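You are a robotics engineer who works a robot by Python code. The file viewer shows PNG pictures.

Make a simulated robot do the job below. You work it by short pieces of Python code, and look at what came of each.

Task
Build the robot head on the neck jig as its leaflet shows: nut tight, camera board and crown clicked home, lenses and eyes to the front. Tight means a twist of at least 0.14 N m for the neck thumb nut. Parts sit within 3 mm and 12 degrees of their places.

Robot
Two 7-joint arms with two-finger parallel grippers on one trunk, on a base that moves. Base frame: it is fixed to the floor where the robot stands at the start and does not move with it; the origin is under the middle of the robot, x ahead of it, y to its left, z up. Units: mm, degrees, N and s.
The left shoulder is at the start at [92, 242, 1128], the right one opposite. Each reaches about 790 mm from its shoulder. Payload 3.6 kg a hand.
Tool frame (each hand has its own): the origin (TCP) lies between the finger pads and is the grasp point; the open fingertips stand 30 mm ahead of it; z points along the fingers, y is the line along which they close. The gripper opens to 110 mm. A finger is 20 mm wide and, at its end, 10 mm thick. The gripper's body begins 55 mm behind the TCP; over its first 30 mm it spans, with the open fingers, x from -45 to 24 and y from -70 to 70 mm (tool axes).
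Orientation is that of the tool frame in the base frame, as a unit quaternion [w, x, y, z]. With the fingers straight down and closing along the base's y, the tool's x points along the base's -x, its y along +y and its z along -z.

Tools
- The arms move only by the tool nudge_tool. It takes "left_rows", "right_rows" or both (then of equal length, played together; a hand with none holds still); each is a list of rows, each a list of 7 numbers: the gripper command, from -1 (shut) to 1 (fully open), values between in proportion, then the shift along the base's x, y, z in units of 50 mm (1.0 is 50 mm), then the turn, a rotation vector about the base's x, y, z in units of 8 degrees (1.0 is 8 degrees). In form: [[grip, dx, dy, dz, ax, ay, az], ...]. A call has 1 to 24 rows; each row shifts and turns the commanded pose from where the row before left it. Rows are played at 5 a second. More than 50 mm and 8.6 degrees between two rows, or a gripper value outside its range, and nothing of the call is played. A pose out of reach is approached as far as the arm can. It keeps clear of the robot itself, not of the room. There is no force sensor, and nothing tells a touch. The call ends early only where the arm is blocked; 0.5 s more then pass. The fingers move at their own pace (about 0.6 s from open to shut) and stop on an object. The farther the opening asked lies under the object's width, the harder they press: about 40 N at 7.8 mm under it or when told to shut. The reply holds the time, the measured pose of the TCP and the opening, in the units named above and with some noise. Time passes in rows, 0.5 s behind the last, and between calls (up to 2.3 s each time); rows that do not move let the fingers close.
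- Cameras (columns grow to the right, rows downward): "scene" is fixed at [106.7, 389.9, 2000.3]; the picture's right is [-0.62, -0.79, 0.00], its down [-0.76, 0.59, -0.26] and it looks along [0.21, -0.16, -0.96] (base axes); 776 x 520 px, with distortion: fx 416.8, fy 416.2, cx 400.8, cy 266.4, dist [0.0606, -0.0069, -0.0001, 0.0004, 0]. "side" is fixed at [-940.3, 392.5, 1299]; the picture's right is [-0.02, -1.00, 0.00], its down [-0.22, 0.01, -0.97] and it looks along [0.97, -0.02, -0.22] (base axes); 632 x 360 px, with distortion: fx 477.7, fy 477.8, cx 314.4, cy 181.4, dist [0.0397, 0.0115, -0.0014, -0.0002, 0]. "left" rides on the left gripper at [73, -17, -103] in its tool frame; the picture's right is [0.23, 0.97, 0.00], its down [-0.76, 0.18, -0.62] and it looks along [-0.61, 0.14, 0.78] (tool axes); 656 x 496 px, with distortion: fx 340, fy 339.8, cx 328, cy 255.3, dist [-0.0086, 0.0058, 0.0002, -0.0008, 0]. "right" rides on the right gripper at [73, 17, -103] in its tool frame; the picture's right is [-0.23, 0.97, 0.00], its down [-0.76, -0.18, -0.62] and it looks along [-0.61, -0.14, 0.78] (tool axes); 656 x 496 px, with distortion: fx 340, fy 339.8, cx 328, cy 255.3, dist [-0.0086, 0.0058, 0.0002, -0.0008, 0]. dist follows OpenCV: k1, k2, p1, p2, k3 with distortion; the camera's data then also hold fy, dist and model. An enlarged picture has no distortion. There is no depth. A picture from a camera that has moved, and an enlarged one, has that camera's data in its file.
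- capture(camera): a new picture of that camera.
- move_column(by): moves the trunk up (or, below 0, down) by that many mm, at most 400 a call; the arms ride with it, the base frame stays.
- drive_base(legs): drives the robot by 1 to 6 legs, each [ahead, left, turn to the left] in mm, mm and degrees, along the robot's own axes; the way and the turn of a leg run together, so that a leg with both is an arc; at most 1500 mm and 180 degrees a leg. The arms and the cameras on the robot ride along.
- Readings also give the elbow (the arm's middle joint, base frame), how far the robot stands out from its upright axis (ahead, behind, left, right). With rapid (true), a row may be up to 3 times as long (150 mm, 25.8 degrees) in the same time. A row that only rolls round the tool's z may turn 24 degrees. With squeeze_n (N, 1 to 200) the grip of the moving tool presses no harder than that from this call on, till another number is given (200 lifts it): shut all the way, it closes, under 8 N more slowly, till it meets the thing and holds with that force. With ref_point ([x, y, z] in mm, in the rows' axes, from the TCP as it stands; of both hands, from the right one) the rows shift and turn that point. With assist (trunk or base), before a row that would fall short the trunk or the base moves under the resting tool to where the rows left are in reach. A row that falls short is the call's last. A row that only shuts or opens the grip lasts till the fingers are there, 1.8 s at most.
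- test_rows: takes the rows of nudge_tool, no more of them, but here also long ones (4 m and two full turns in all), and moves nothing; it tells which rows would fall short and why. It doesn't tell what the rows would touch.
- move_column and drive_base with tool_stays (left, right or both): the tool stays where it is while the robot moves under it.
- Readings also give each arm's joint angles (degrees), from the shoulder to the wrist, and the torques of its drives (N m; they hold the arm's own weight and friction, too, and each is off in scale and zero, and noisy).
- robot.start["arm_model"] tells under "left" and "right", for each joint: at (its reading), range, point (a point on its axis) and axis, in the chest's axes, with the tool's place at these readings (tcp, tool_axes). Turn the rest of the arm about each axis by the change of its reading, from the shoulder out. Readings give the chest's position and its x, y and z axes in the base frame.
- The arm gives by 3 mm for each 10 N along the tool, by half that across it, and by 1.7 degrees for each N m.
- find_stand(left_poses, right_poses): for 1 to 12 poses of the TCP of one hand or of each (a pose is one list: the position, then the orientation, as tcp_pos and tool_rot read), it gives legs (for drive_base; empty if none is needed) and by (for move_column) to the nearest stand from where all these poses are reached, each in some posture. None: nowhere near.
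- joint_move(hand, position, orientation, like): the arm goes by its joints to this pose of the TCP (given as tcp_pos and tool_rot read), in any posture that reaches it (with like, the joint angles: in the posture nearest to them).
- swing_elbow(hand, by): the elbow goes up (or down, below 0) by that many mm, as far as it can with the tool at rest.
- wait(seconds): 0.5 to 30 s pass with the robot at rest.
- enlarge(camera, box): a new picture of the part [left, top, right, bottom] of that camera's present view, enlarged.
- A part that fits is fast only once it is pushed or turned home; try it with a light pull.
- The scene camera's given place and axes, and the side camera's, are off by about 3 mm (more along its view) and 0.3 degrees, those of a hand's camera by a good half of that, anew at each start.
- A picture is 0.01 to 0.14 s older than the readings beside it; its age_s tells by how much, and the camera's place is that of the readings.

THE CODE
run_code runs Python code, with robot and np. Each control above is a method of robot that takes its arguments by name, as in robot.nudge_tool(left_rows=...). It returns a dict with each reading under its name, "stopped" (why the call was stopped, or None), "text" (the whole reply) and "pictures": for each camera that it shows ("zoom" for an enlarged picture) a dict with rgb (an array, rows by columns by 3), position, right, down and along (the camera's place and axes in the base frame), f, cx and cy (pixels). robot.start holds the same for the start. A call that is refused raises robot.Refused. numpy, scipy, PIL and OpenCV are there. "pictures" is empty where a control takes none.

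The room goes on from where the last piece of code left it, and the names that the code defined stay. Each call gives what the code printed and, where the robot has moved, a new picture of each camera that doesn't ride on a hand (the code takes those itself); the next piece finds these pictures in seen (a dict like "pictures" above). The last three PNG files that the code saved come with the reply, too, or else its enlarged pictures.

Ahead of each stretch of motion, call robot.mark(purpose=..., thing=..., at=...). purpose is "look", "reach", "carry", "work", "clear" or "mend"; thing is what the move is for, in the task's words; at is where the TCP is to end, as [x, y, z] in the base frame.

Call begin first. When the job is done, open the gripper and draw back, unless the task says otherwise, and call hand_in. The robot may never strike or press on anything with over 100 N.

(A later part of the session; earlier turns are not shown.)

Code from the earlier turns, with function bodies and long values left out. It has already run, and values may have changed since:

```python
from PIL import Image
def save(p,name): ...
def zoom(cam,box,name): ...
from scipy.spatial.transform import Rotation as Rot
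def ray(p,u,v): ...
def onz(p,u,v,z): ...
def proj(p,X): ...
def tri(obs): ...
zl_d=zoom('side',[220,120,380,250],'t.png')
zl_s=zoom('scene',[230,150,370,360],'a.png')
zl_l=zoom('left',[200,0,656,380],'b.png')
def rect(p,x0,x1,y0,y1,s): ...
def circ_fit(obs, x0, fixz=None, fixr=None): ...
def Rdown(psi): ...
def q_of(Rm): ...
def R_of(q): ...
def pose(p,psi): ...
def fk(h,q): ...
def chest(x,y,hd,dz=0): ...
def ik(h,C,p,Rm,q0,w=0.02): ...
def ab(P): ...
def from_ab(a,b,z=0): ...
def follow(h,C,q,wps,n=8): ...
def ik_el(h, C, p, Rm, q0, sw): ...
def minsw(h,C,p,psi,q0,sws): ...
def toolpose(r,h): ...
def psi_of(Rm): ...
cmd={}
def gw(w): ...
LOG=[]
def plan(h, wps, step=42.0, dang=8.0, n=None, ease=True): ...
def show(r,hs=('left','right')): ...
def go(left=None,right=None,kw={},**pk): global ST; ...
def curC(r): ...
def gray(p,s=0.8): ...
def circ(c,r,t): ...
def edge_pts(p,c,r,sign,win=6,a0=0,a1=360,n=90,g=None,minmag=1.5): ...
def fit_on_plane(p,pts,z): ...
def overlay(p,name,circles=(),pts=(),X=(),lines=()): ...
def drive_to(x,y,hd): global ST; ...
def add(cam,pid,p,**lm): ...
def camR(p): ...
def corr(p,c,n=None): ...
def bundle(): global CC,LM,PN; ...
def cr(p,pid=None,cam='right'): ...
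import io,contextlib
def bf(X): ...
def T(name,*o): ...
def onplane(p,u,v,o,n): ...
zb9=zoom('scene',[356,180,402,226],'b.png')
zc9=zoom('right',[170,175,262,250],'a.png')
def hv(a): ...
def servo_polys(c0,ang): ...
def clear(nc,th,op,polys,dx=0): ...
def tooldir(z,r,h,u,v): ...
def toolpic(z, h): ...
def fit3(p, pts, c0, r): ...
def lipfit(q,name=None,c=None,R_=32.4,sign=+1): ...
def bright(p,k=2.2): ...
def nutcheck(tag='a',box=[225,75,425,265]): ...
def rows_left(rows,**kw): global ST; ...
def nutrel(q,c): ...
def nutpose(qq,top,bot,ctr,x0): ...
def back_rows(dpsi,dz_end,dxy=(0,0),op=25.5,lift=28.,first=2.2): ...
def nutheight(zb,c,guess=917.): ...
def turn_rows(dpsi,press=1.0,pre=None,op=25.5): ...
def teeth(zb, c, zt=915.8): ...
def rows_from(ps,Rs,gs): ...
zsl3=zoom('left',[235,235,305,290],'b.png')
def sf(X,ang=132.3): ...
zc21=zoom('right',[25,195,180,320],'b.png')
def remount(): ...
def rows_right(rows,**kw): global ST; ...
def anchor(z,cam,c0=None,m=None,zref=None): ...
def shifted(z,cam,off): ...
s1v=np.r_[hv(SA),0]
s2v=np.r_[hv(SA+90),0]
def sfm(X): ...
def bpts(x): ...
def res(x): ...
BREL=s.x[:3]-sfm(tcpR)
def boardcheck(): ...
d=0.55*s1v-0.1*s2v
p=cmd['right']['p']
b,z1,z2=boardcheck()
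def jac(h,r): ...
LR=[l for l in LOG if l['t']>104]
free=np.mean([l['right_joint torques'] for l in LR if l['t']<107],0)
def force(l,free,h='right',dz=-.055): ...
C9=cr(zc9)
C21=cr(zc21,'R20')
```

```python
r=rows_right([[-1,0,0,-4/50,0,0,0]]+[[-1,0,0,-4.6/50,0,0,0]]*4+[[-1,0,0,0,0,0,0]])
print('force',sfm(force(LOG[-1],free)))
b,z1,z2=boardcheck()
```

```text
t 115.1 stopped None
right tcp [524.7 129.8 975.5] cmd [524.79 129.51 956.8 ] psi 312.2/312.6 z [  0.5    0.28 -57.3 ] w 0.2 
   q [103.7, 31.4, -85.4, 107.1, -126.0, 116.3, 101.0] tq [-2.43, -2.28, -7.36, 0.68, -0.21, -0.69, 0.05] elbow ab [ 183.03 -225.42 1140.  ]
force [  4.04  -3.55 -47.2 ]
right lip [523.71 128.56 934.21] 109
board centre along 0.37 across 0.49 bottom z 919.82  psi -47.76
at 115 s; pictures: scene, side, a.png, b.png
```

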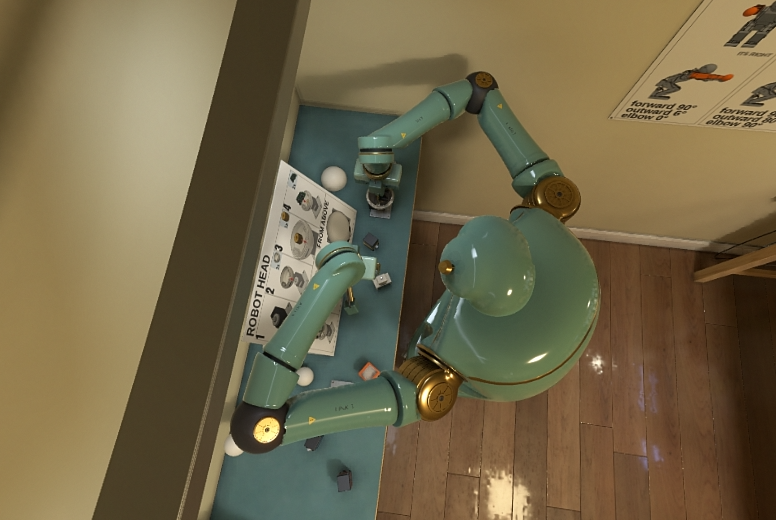

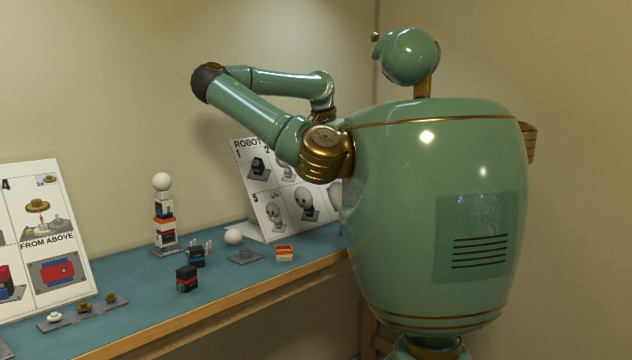

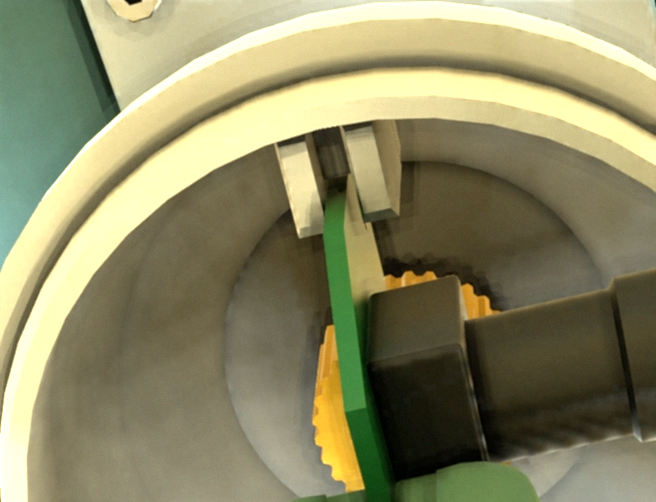

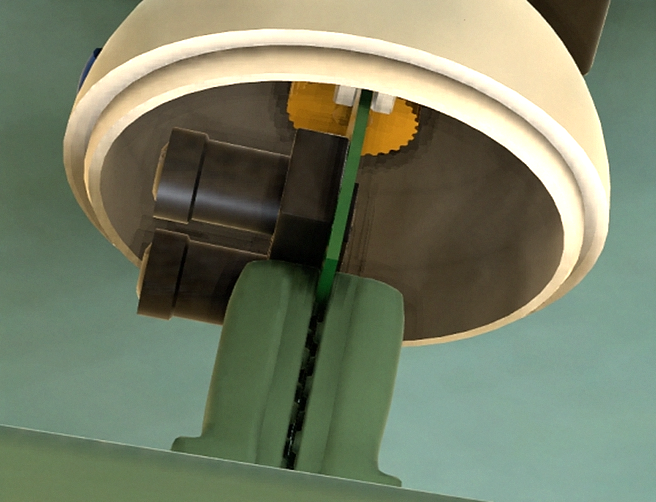

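```python
r=rows_right([[-1,0,0,dz/50,0,0,0] for dz in (6,5.5,4,2,1)])
print('force',sfm(force(LOG[-1],free)))
b,z1,z2=boardcheck()
```

```text
t 116.3 stopped None
right tcp [524.9 130.2 975.9] cmd [524.79 129.51 975.3 ] psi 312.4/312.6 z [  0.1   -0.05 -57.3 ] w 0.2 
   q [104.1, 31.3, -85.5, 107.3, -125.5, 116.8, 100.9] tq [14.56, -0.96, 5.59, -0.82, -0.5, -0.04, -0.05] elbow ab [ 177.5  -226.77 1141.9 ]
force [-0.21 -0.96 -2.55]
right lip [524.23 128.91 934.91] 106
board centre along 0.59 across 0.11 bottom z 920.15  psi -47.62
at 116 s; pictures: scene, side, a.png, b.png
```

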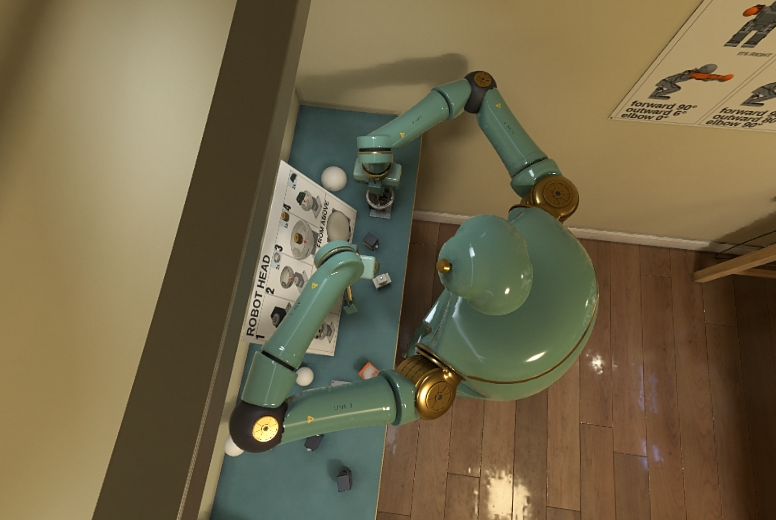

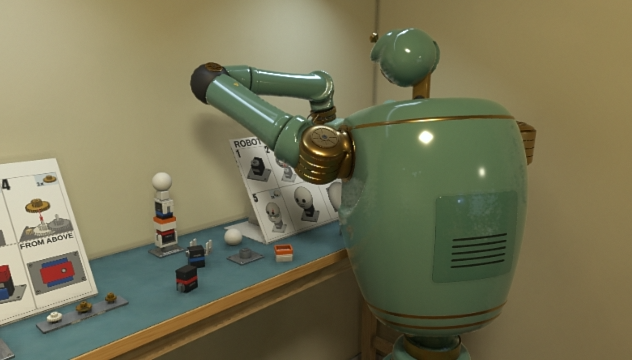

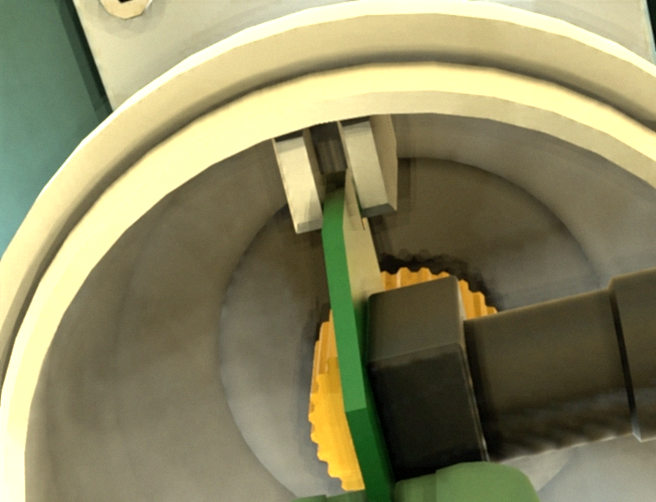

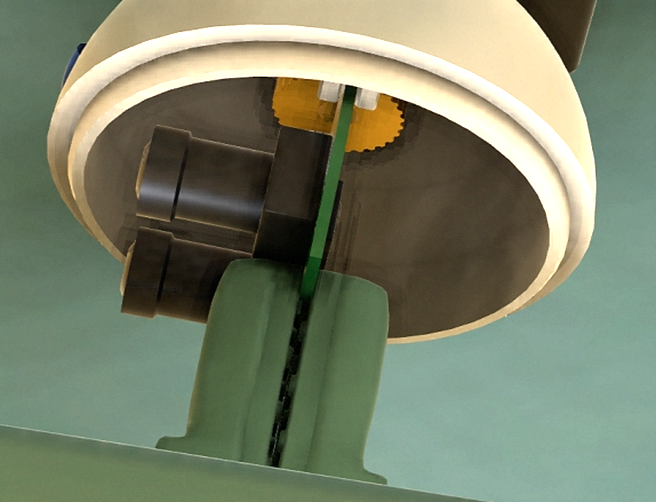

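```python
r=rows_right([[-1,0,0,dz/50,0,0,0] for dz in (1.2,1.1)])
print('force',sfm(force(LOG[-1],free)))
b,z1,z2=boardcheck()
```

```text
t 116.9 stopped None
right tcp [524.6 128.6 977.9] cmd [524.79 129.51 977.6 ] psi 312.4/312.6 z [ -0.05  -0.1  -57.3 ] w 0.2 
   q [104.2, 31.3, -85.5, 107.1, -125.3, 116.9, 100.7] tq [16.11, -0.91, 6.79, -0.93, -0.46, -0.02, -0.06] elbow ab [ 178.31 -224.3  1141.1 ]
force [-0.17 -0.84  1.49]
right lip [523.61 129.4  932.8 ] 106
board centre along 0.25 across -0.13 bottom z 920.57  psi -47.67
at 117 s; pictures: scene, side, a.png, b.png
```

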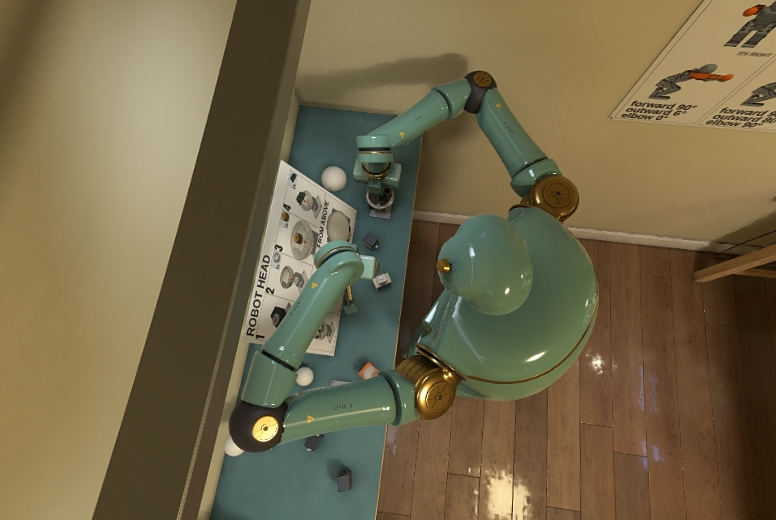

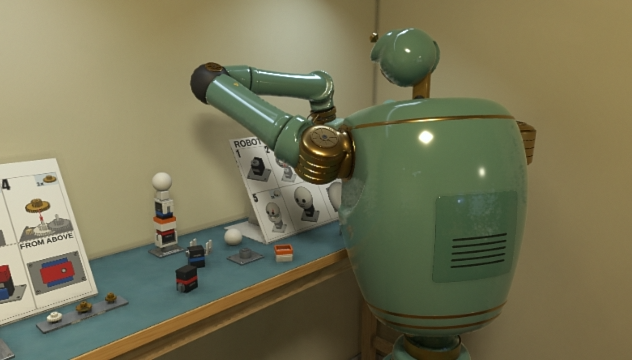

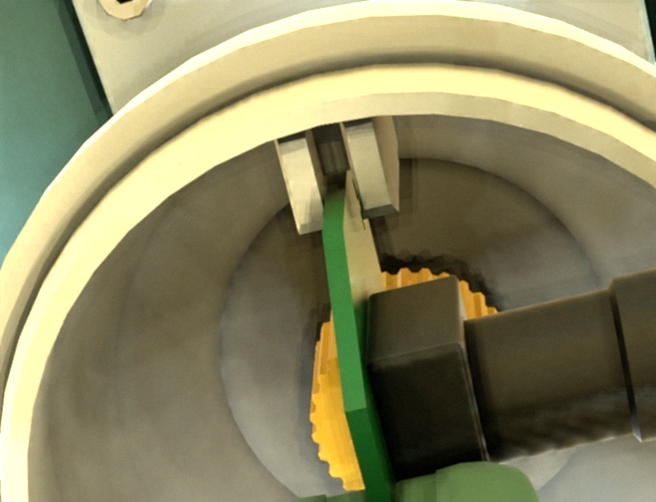

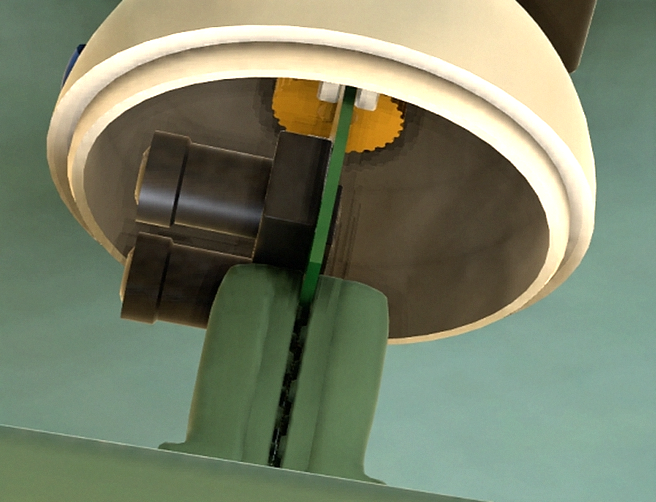

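```python
oL=anchor(z2,'left',m=[(85,185),(549,232),(290,77),(400,338),(130,107),(470,132)]); QL=shifted(z2,'left',oL)
def onS1(q,u,v,a): return sfm(onplane(q,u,v,a*s1v,s1v))
print('lens far',onS1(QL,145.5,176,13.3),'lens near',onS1(QL,130,277,-12.8))
print('block far outer face top/bottom',onS1(QL,264,214,20.3),onS1(QL,277,132,20.3),'top corner',onS1(QL,313,265,19.1))
for zz in [929,930,931]: print('shoulder',zz,fit_on_plane(QL,[(48,150),(250,24),(420,57),(120,48),(540,128)],zz))
o=anchor(zsl3,'left',m=[(58,278),(566,335),(270,171),(400,458),(130,198),(470,235)]); Q3=shifted(zsl3,'left',o)
for nm,uv in [('floor front',(305,325)),('post bottom',(308,300)),('post top',(270,395))]: print(nm,onS1(Q3,*uv,-23.9))
print('floor back',onS1(Q3,303,340,-27.9),'stop top',onS1(Q3,290,407,-27.9))
zsc=zoom('scene',[366,184,394,214],'a.png')
im=Image.fromarray(zsl3['rgb']).crop((230,270,370,460)).resize((700,950),Image.BICUBIC); Image.fromarray(np.clip(np.array(im)*1.7,0,255).astype(np.uint8)).save('b.png')
im=Image.fromarray(zb9['rgb']).crop((385,35,450,125)).resize((650,900),Image.BICUBIC); Image.fromarray(np.clip(np.array(im)*1.4,0,255).astype(np.uint8)).save('c.png')
```

```text
left lip [524.24 130.57 934.19] 121
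lens far [ 13.3   23.5  941.64] lens near [-12.8   23.54 941.71]
block far outer face top/bottom [ 20.3    7.32 948.44] [ 20.3    7.85 935.33] top corner [ 19.1   -0.18 953.94]
shoulder 929 (array([-0.5 , -1.23, 37.16]), np.float64(0.08272195411882421))
shoulder 930 (array([-1.55, -0.14, 37.  ]), np.float64(0.08267994934551837))
shoulder 931 (array([-2.6 ,  0.96, 36.83]), np.float64(0.08263750334681674))
left lip [522.92 130.   935.87] 150
floor front [-23.9    0.5  919.09]
post bottom [-23.9    0.77 915.01]
post top [-23.9    3.23 931.08]
floor back [-27.9    0.3  918.99] stop top [-27.9    0.24 929.91]
at 117 s; pictures: a.png, b.png, c.png
```

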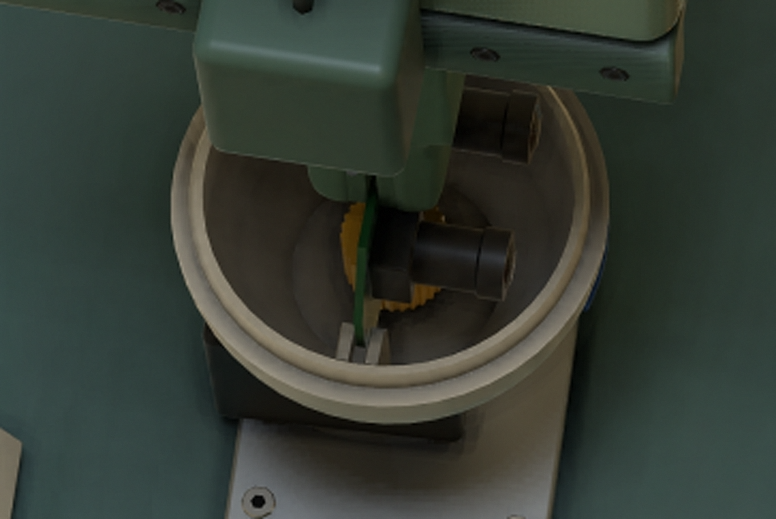

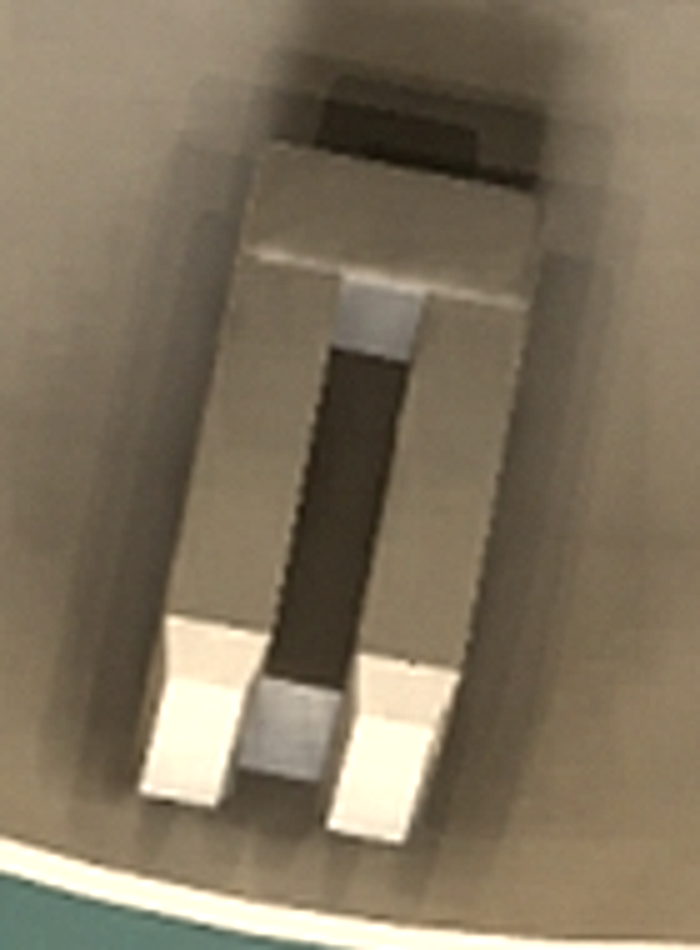

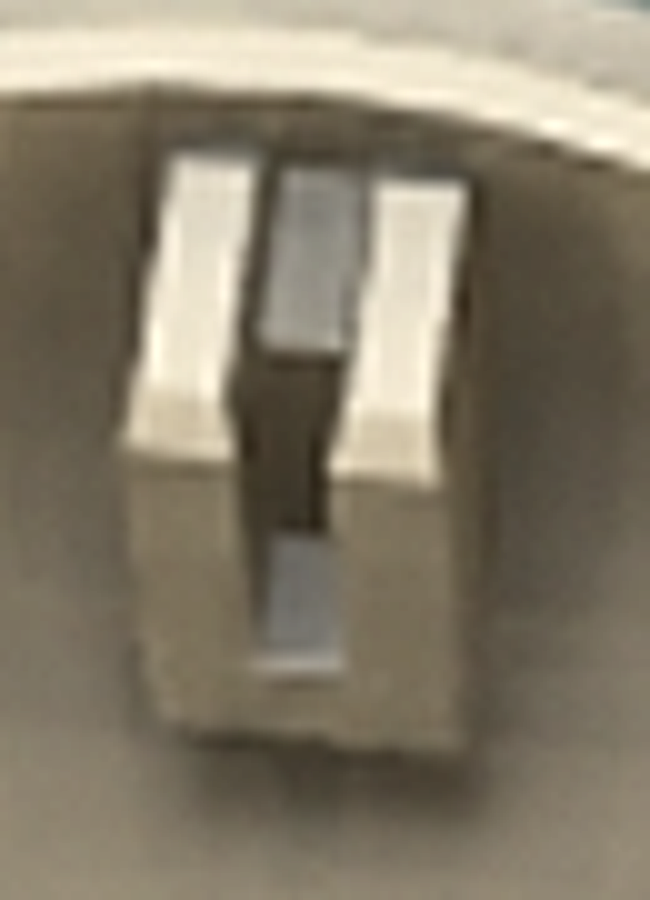

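```python
for i in range(2):
    r=rows_right([[-1,0,0,0.9/50,0,0,0]])
    print('force',sfm(force(LOG[-1],free)))
    b,z1,z2=boardcheck()
    if b[2]-33.04>921.6: break
```

```text
t 117.4 stopped None
right tcp [524.9 128.  980.2] cmd [524.79 129.51 978.5 ] psi 312.5/312.6 z [ -0.05  -0.1  -57.3 ] w 0.2 
   q [104.4, 31.4, -85.4, 107.3, -125.2, 117.0, 100.7] tq [15.33, -0.36, 6.47, -0.47, -0.25, 0.21, -0.05] elbow ab [ 178.58 -225.01 1142.8 ]
force [-0.18  0.33  0.59]
right lip [522.61 129.55 934.63] 106
board centre along -0.12 across 0.36 bottom z 922.77  psi -47.55
at 117 s; pictures: scene, side, a.png, b.png
```

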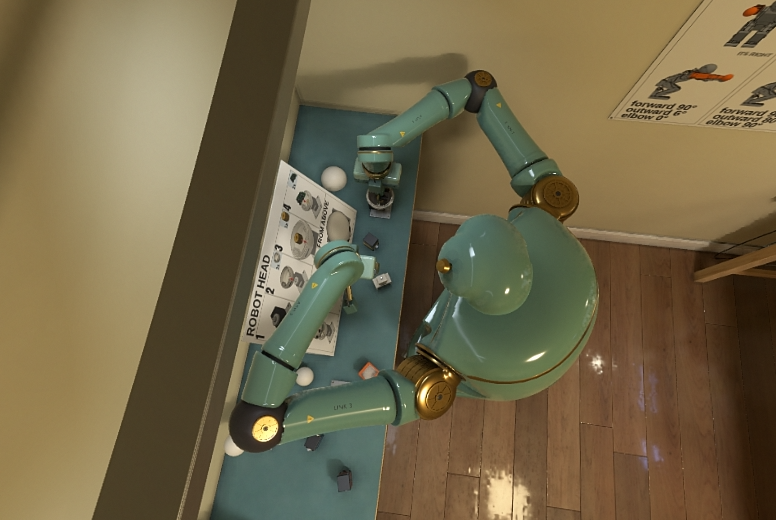

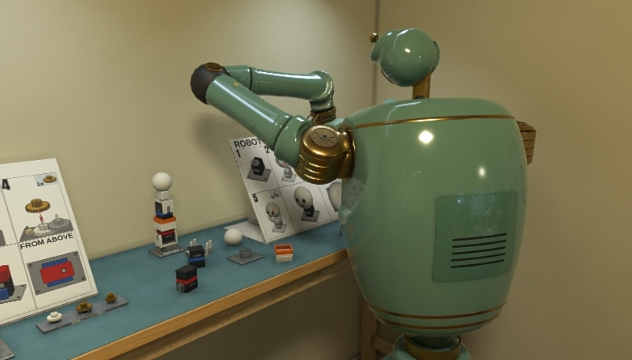

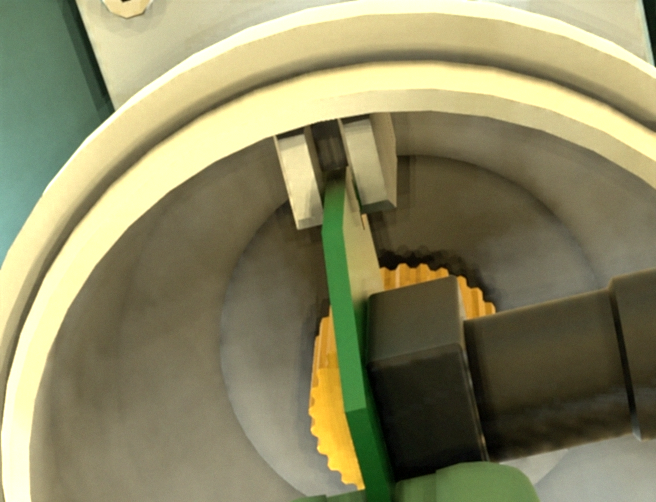

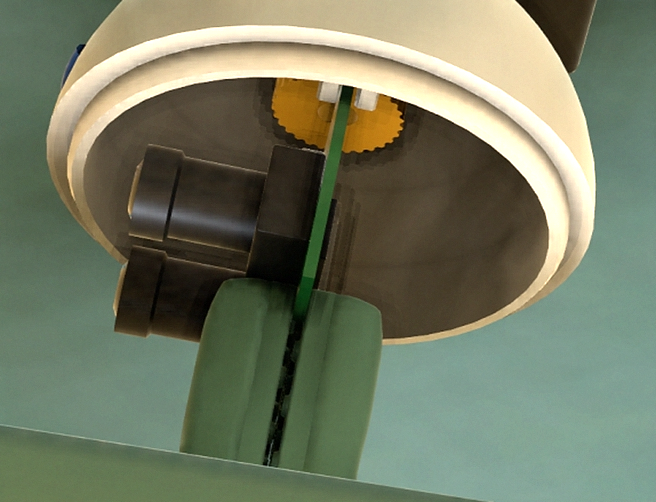

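```python
TR_=[]
for i in range(7):
    with contextlib.redirect_stdout(io.StringIO()):
        r=rows_right([[-1,0,0,-1.0/50,0,0,0]]); F=sfm(force(LOG[-1],free)); b,z1,z2=boardcheck()
    TR_.append((z1,z2)); print('cmd %.1f bottom %.2f along %.2f across %.2f'%(cmd['right']['p'][2],b[2]-33.04,b[0],b[1]),'force',F)
    if b[2]-33.04<920.55 and F[2]<-2: break
```

```text
cmd 977.5 bottom 920.75 along 0.45 across 0.62 force [0.06 0.54 0.14]
cmd 976.5 bottom 920.30 along 0.19 across 0.21 force [ 0.23  0.27 -0.39]
cmd 975.5 bottom 920.17 along 0.17 across 0.10 force [ 0.07 -0.87 -1.9 ]
cmd 974.5 bottom 920.12 along 0.17 across 0.15 force [-0.41  0.54 -3.86]
at 119 s; pictures: scene, side, a.png, b.png
```

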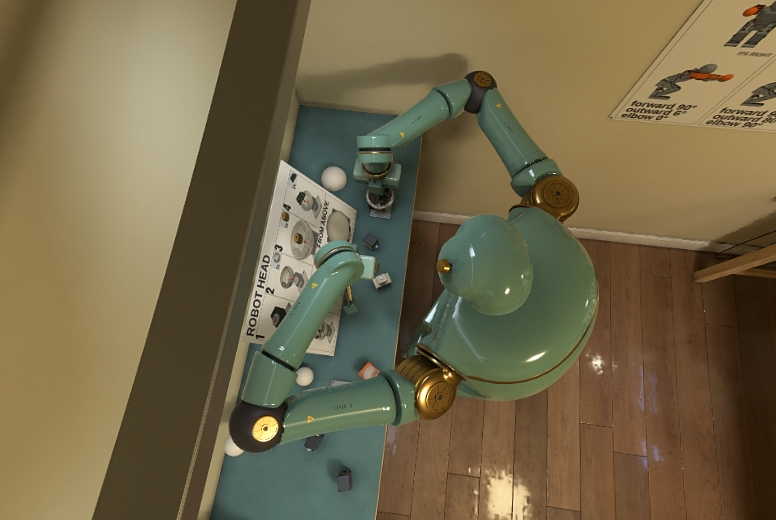

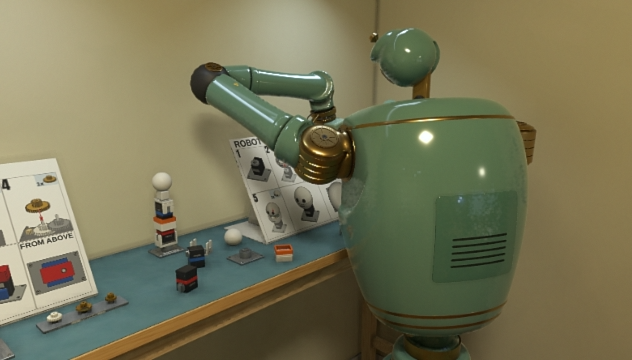

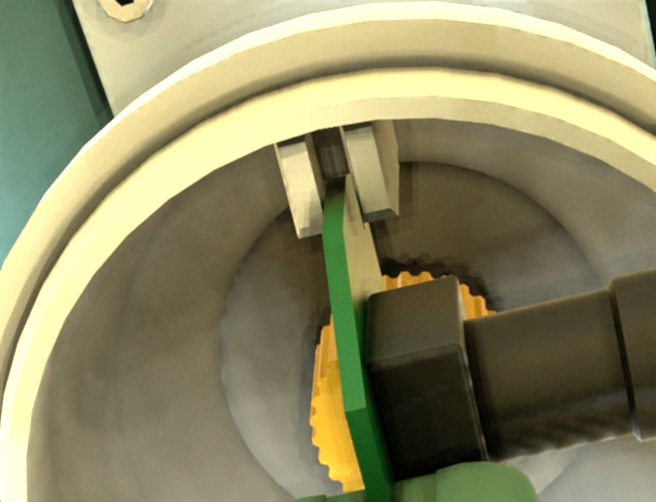

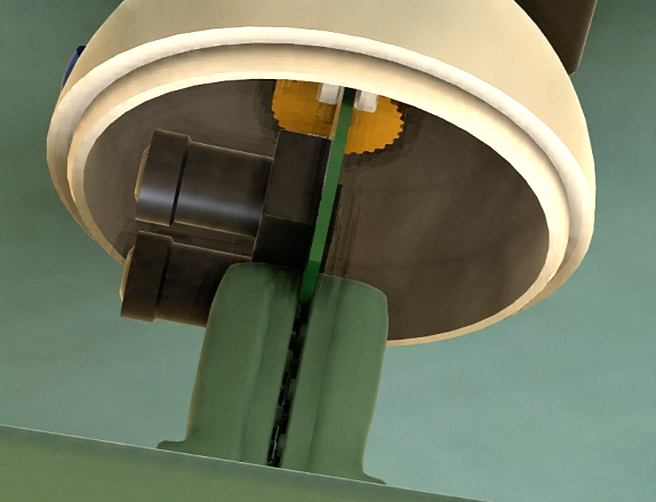

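```python
for dz in (6.0,1.4,1.4,1.4):
    with contextlib.redirect_stdout(io.StringIO()):
        r=rows_right([[-1,0,0,dz/2/50,0,0,0]]*2); F=sfm(force(LOG[-1],free)); b,z1,z2=boardcheck()
    print('cmd %.1f bottom %.2f along %.2f across %.2f'%(cmd['right']['p'][2],b[2]-33.04,b[0],b[1]),'force',F)
    if F[2]>2.8: break
```

```text
cmd 980.5 bottom 923.91 along -0.36 across -0.08 force [ 0.11 -0.68  0.94]
cmd 981.9 bottom 925.49 along 0.50 across -0.14 force [-0.14 -1.28  0.63]
cmd 983.3 bottom 927.03 along -0.01 across -0.13 force [-0.08 -1.12  1.75]
cmd 984.7 bottom 927.10 along -0.01 across -0.16 force [ 0.07 -1.36  0.73]
at 122 s; pictures: scene, side, a.png, b.png
```

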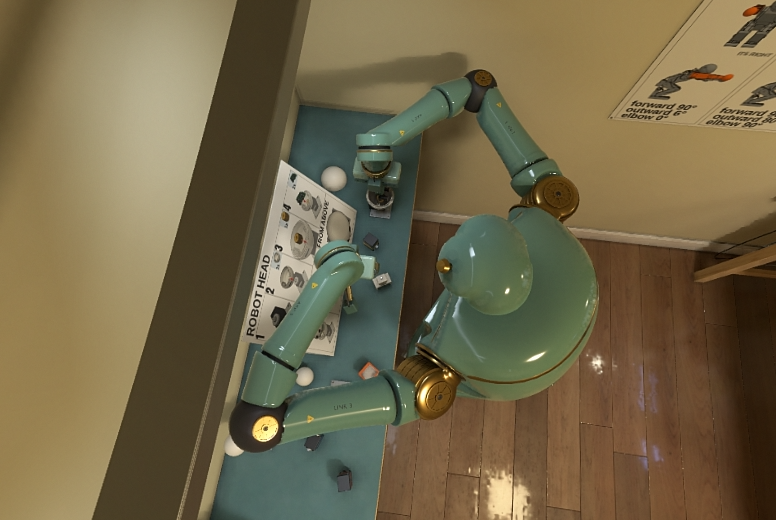

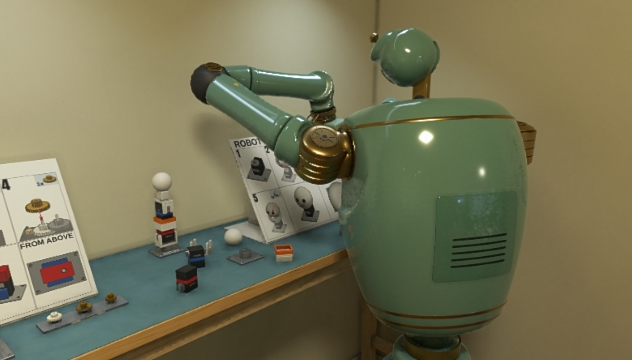

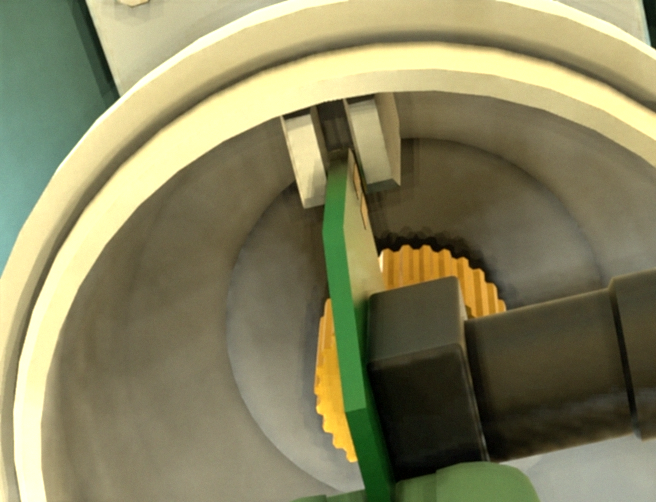

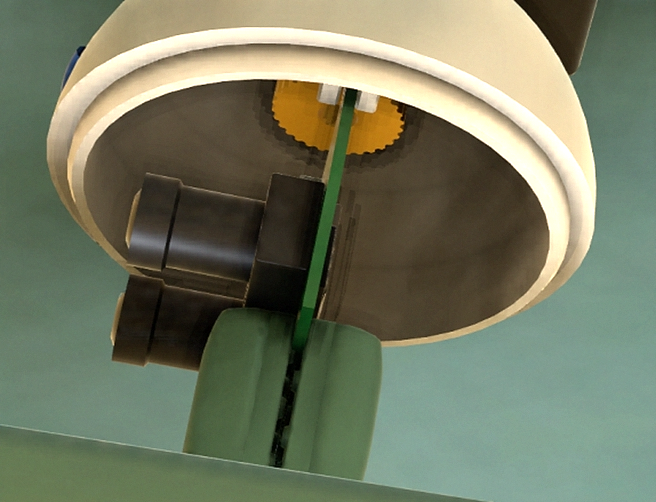

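```python
import inspect
print(cmd)
r=robot.capture(camera='left'); save(r['pictures']['left'],'a.png') if False else None
from PIL import Image
Image.fromarray(r['pictures']['left']['rgb']).save('a.png')
r=robot.capture(camera='right'); Image.fromarray(r['pictures']['right']['rgb']).save('b.png')
r=robot.capture(camera='scene'); Image.fromarray(r['pictures']['scene']['rgb']).save('c.png')
print(r['text'])
```

```text
{'left': {'p': array([ 369.96,  316.82, 1072.  ]), 'psi': 135, 'g': 0.6363636363636365}, 'right': {'p': array([524.79, 129.51, 984.7 ]), 'psi': np.float64(-47.4), 'g': np.float64(-1.0)}}
taken
at 122 s; pictures: a.png, b.png, c.png
```

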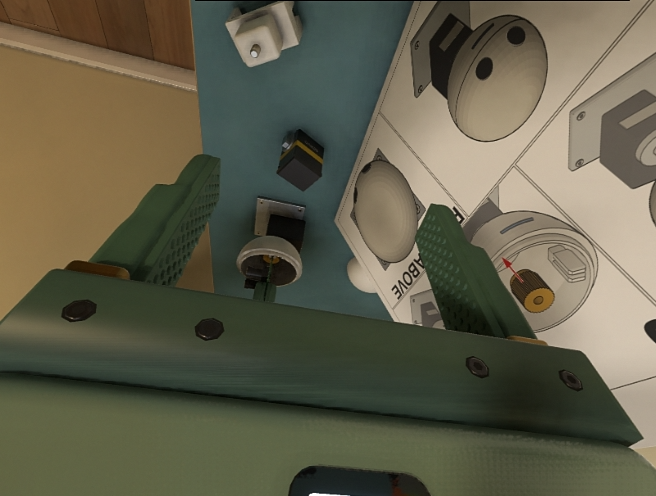

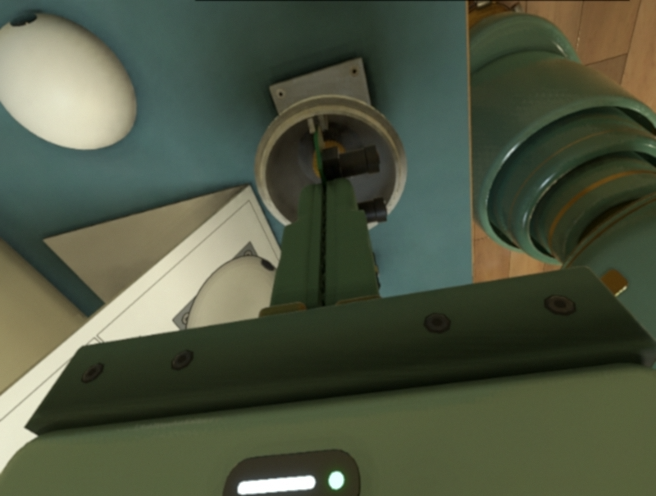

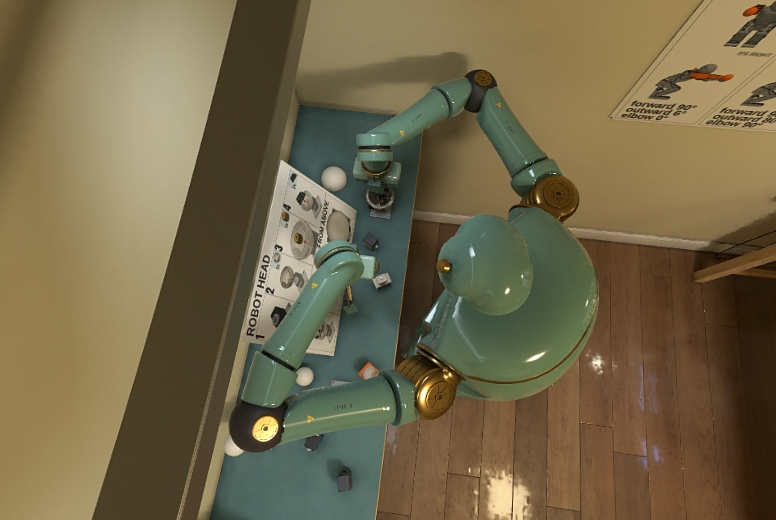

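```python
z=zoom('scene',[270,160,360,260],'a.png')
z=robot.enlarge(camera='right',box=[245,85,415,240])['pictures']['zoom']; bright(z,2.0).save('b.png')
z=robot.enlarge(camera='left',box=[225,215,315,305])['pictures']['zoom']; bright(z,2.0).save('c.png')
import os
print([f for f in os.listdir('.') if f.endswith('.png')])
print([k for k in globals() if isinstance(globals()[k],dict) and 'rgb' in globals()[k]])
```

```text
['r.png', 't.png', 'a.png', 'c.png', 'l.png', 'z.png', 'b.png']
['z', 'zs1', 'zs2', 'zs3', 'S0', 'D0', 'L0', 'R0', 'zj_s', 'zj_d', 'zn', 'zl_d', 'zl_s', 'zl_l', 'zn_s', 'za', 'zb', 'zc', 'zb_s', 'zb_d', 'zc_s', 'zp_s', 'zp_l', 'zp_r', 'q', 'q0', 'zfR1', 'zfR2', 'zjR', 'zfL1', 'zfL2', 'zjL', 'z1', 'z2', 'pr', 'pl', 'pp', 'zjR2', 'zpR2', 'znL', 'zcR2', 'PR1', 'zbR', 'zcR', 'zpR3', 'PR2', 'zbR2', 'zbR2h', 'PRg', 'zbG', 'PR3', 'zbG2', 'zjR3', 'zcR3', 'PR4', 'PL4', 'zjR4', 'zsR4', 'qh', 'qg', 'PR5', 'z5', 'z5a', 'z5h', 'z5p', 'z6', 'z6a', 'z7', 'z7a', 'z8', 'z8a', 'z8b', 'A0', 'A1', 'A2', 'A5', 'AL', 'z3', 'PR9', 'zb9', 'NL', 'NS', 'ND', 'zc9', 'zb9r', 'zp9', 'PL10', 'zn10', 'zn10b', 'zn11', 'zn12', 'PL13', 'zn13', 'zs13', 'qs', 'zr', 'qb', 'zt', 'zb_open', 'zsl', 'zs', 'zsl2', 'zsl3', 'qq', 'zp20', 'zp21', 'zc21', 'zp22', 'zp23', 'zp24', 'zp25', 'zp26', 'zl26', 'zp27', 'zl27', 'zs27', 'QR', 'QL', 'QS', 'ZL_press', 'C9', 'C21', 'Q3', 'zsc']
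at 122 s; pictures: a.png, b.png, c.png
```

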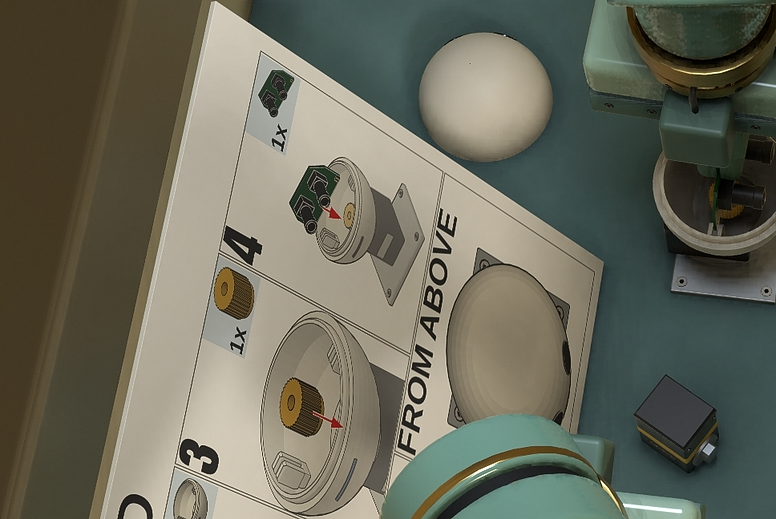

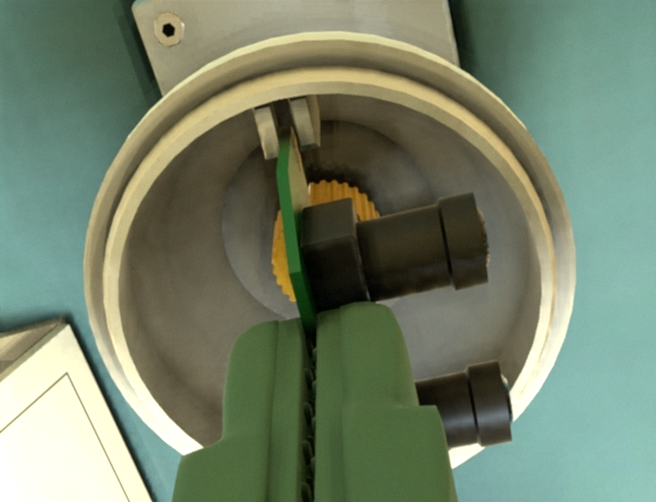

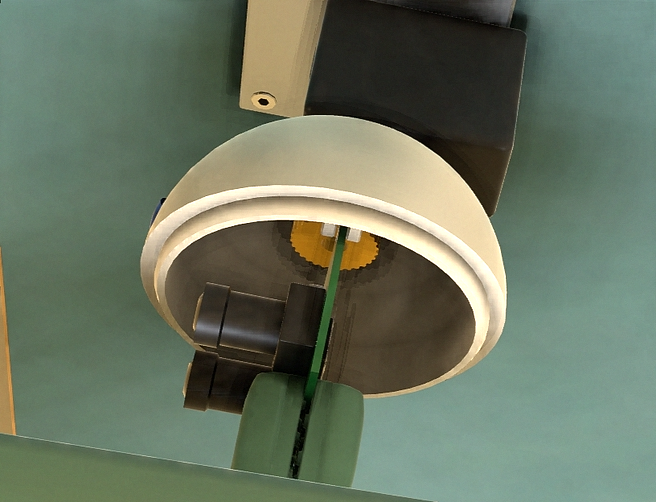

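```python
print(LOG[-1].keys())
for i,l in list(enumerate(LOG))[-32:]:
    try:
        F=force(l,free)
        p=np.array(l['right_tcp_pos'])
        print(i,'t %.1f'%l['time'] if 'time' in l else '', 'tcp',np.round(sfm(p),1),'F along %.1f across %.1f z %.1f'%(F[:2]@s1v[:2],F[:2]@s2v[:2],F[2]),'open',l.get('right_opening'))
    except Exception as e:
        print(i,e)
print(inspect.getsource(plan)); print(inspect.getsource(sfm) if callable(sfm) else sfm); print(BREL)
```

```text
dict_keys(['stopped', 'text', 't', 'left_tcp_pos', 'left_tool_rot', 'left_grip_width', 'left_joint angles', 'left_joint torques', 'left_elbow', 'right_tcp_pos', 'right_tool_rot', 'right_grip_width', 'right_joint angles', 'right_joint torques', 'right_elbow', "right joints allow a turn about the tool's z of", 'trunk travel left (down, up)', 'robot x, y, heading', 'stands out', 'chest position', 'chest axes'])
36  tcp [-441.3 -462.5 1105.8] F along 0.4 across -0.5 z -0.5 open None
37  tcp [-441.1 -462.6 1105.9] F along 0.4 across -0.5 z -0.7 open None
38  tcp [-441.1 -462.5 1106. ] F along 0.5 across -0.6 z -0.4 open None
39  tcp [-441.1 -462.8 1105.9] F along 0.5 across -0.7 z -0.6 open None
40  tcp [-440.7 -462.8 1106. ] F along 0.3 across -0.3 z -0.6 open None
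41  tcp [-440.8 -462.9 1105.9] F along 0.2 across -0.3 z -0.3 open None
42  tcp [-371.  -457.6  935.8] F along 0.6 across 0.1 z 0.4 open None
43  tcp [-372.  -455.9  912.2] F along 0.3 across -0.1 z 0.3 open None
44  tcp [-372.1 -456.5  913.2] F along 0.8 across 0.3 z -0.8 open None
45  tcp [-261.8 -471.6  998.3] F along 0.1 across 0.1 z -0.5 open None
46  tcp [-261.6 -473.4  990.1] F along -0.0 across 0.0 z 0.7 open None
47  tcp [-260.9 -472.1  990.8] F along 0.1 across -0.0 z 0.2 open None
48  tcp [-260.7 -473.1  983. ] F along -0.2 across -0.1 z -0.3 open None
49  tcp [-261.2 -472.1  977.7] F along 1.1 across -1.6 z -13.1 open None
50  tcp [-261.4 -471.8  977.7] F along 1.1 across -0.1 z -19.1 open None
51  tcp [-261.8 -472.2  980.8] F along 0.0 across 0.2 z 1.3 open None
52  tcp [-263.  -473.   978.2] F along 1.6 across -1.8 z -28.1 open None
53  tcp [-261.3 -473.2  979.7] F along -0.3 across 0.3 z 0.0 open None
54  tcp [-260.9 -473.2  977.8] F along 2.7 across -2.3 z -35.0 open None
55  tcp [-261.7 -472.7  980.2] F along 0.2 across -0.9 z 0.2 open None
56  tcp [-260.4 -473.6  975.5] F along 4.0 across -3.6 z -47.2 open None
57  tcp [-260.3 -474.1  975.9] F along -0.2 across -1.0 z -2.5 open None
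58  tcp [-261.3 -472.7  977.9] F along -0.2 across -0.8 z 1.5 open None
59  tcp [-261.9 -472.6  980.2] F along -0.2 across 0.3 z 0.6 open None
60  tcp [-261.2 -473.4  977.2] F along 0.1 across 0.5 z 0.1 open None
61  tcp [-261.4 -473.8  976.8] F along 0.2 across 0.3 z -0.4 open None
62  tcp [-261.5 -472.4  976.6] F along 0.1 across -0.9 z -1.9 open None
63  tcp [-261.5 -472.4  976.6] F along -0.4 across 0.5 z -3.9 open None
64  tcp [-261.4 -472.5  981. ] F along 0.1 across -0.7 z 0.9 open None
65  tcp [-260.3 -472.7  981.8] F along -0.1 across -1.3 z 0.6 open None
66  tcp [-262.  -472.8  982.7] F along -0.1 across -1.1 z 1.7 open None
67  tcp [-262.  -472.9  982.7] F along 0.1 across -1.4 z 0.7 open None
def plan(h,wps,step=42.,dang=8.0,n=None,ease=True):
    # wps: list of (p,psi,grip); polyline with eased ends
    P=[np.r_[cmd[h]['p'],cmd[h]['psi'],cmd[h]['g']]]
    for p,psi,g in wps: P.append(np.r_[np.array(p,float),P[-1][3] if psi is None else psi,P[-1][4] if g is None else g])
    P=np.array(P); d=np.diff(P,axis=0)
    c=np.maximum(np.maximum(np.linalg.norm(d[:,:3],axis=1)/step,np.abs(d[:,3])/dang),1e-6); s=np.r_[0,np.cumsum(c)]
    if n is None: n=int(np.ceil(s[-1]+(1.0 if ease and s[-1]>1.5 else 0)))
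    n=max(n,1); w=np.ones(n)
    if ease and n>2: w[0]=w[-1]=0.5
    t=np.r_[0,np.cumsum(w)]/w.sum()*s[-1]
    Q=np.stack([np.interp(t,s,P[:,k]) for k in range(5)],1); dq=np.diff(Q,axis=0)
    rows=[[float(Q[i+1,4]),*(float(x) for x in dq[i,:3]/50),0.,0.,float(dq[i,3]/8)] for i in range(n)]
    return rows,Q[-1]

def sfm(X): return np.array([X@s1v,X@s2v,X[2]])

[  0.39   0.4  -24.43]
at 122 s; pictures: none, as the robot has not moved
```

```python
save(zl_s,'a.png'); save(zl_d,'b.png'); save(zl_l,'c.png')
for n in ['zl_s','zl_d','zl_l','zs1','zs2','zs3']:
    p=globals()[n]; print(n,p['rgb'].shape,np.round(p['position']),p['f'])
```

```text
zl_s (519, 776, 3) [ 107.  390. 2000.] 1034.2
zl_d (357, 632, 3) [-940.  392. 1299.] 1314.8
zl_l (502, 656, 3) [ 316.  308. 1233.] 447.2
zs1 (519, 776, 3) [ 107.  390. 2000.] 2188.8
zs2 (519, 776, 3) [ 107.  390. 2000.] 2719.2
zs3 (519, 776, 3) [ 107.  390. 2000.] 2545.6
at 122 s; pictures: a.png, b.png, c.png
```

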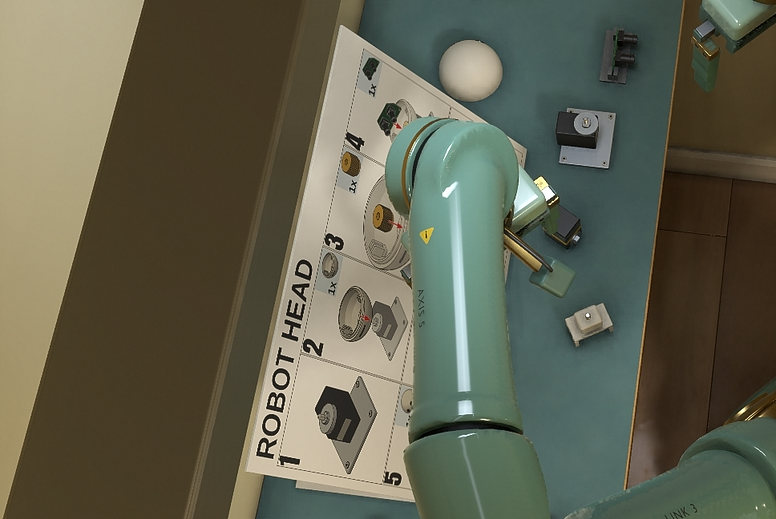

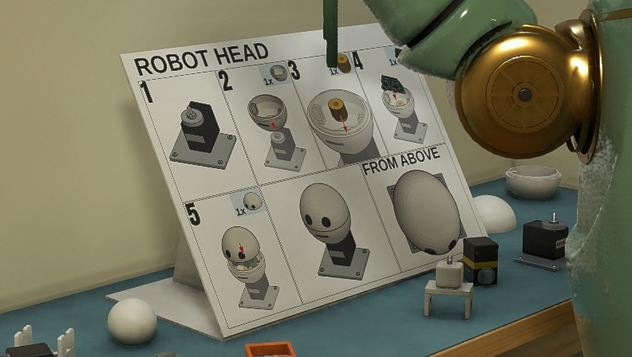

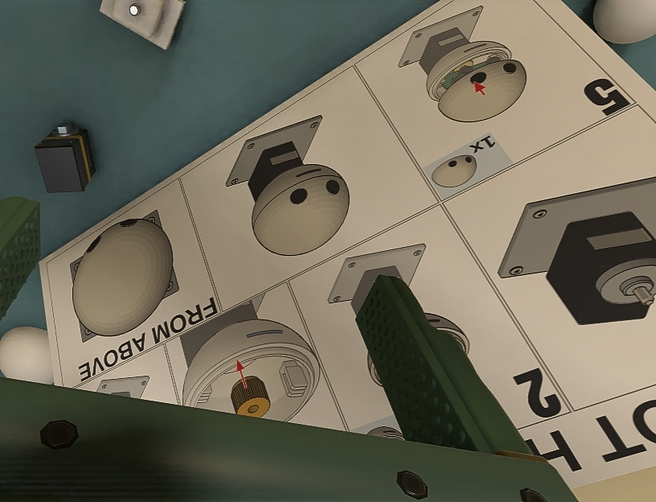

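```python
r=robot.capture(camera='side'); save(r['pictures']['side'],'a.png')
z=zoom('scene',[295,295,365,360],'b.png')
z=zoom('left',[380,0,580,150],'c.png')
```

```text
at 122 s; pictures: a.png, b.png, c.png
```

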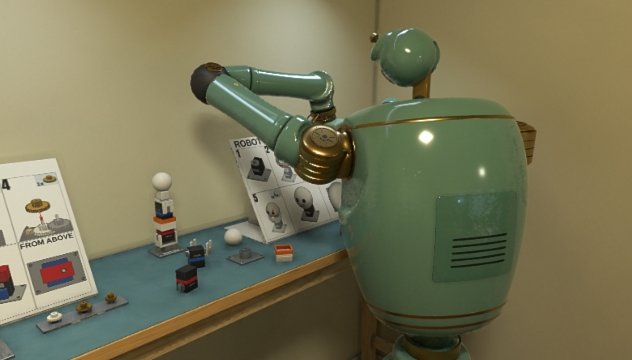

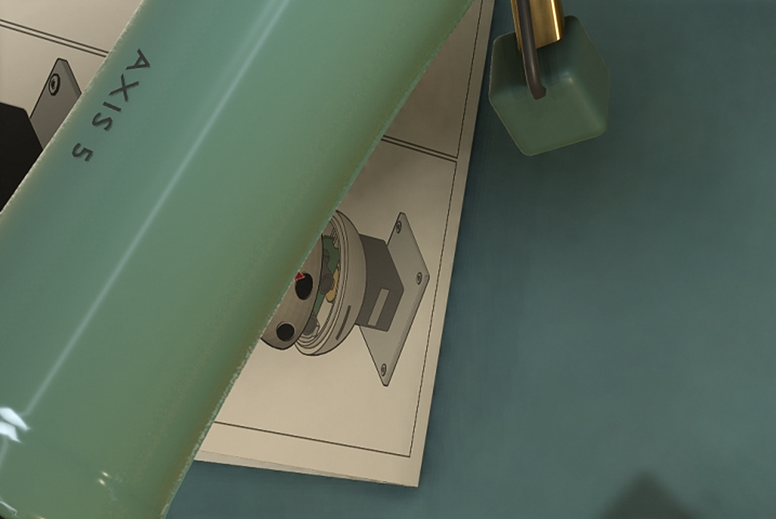

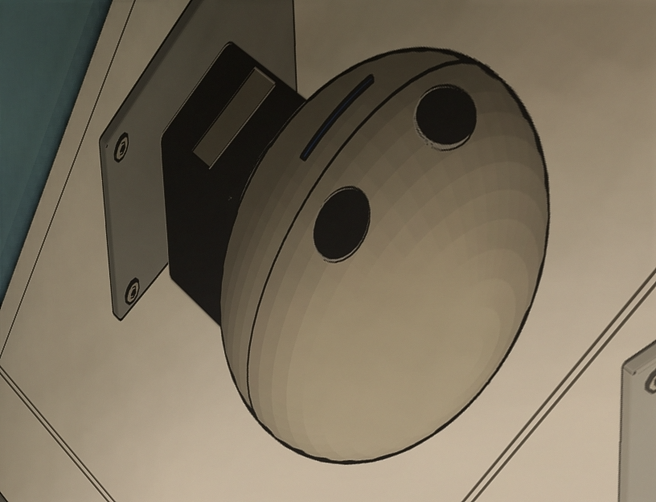

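```python
import cv2
z5s=robot.enlarge(camera='scene',box=[308,315,340,348])['pictures']['zoom']
im=Image.fromarray(z5s['rgb']).rotate(-80,expand=True,resample=Image.BICUBIC); im=im.point(lambda v:min(255,int(v*1.5))); im.save('a.png')
z4s=robot.enlarge(camera='scene',box=[292,182,328,218])['pictures']['zoom']
im=Image.fromarray(z4s['rgb']).rotate(-80,expand=True,resample=Image.BICUBIC); im=im.point(lambda v:min(255,int(v*1.3))); im.save('b.png')
z5d=robot.enlarge(camera='side',box=[255,195,300,235])['pictures']['zoom']; bright(z5d,1.5).save('c.png')
```

```text
at 122 s; pictures: a.png, b.png, c.png
```

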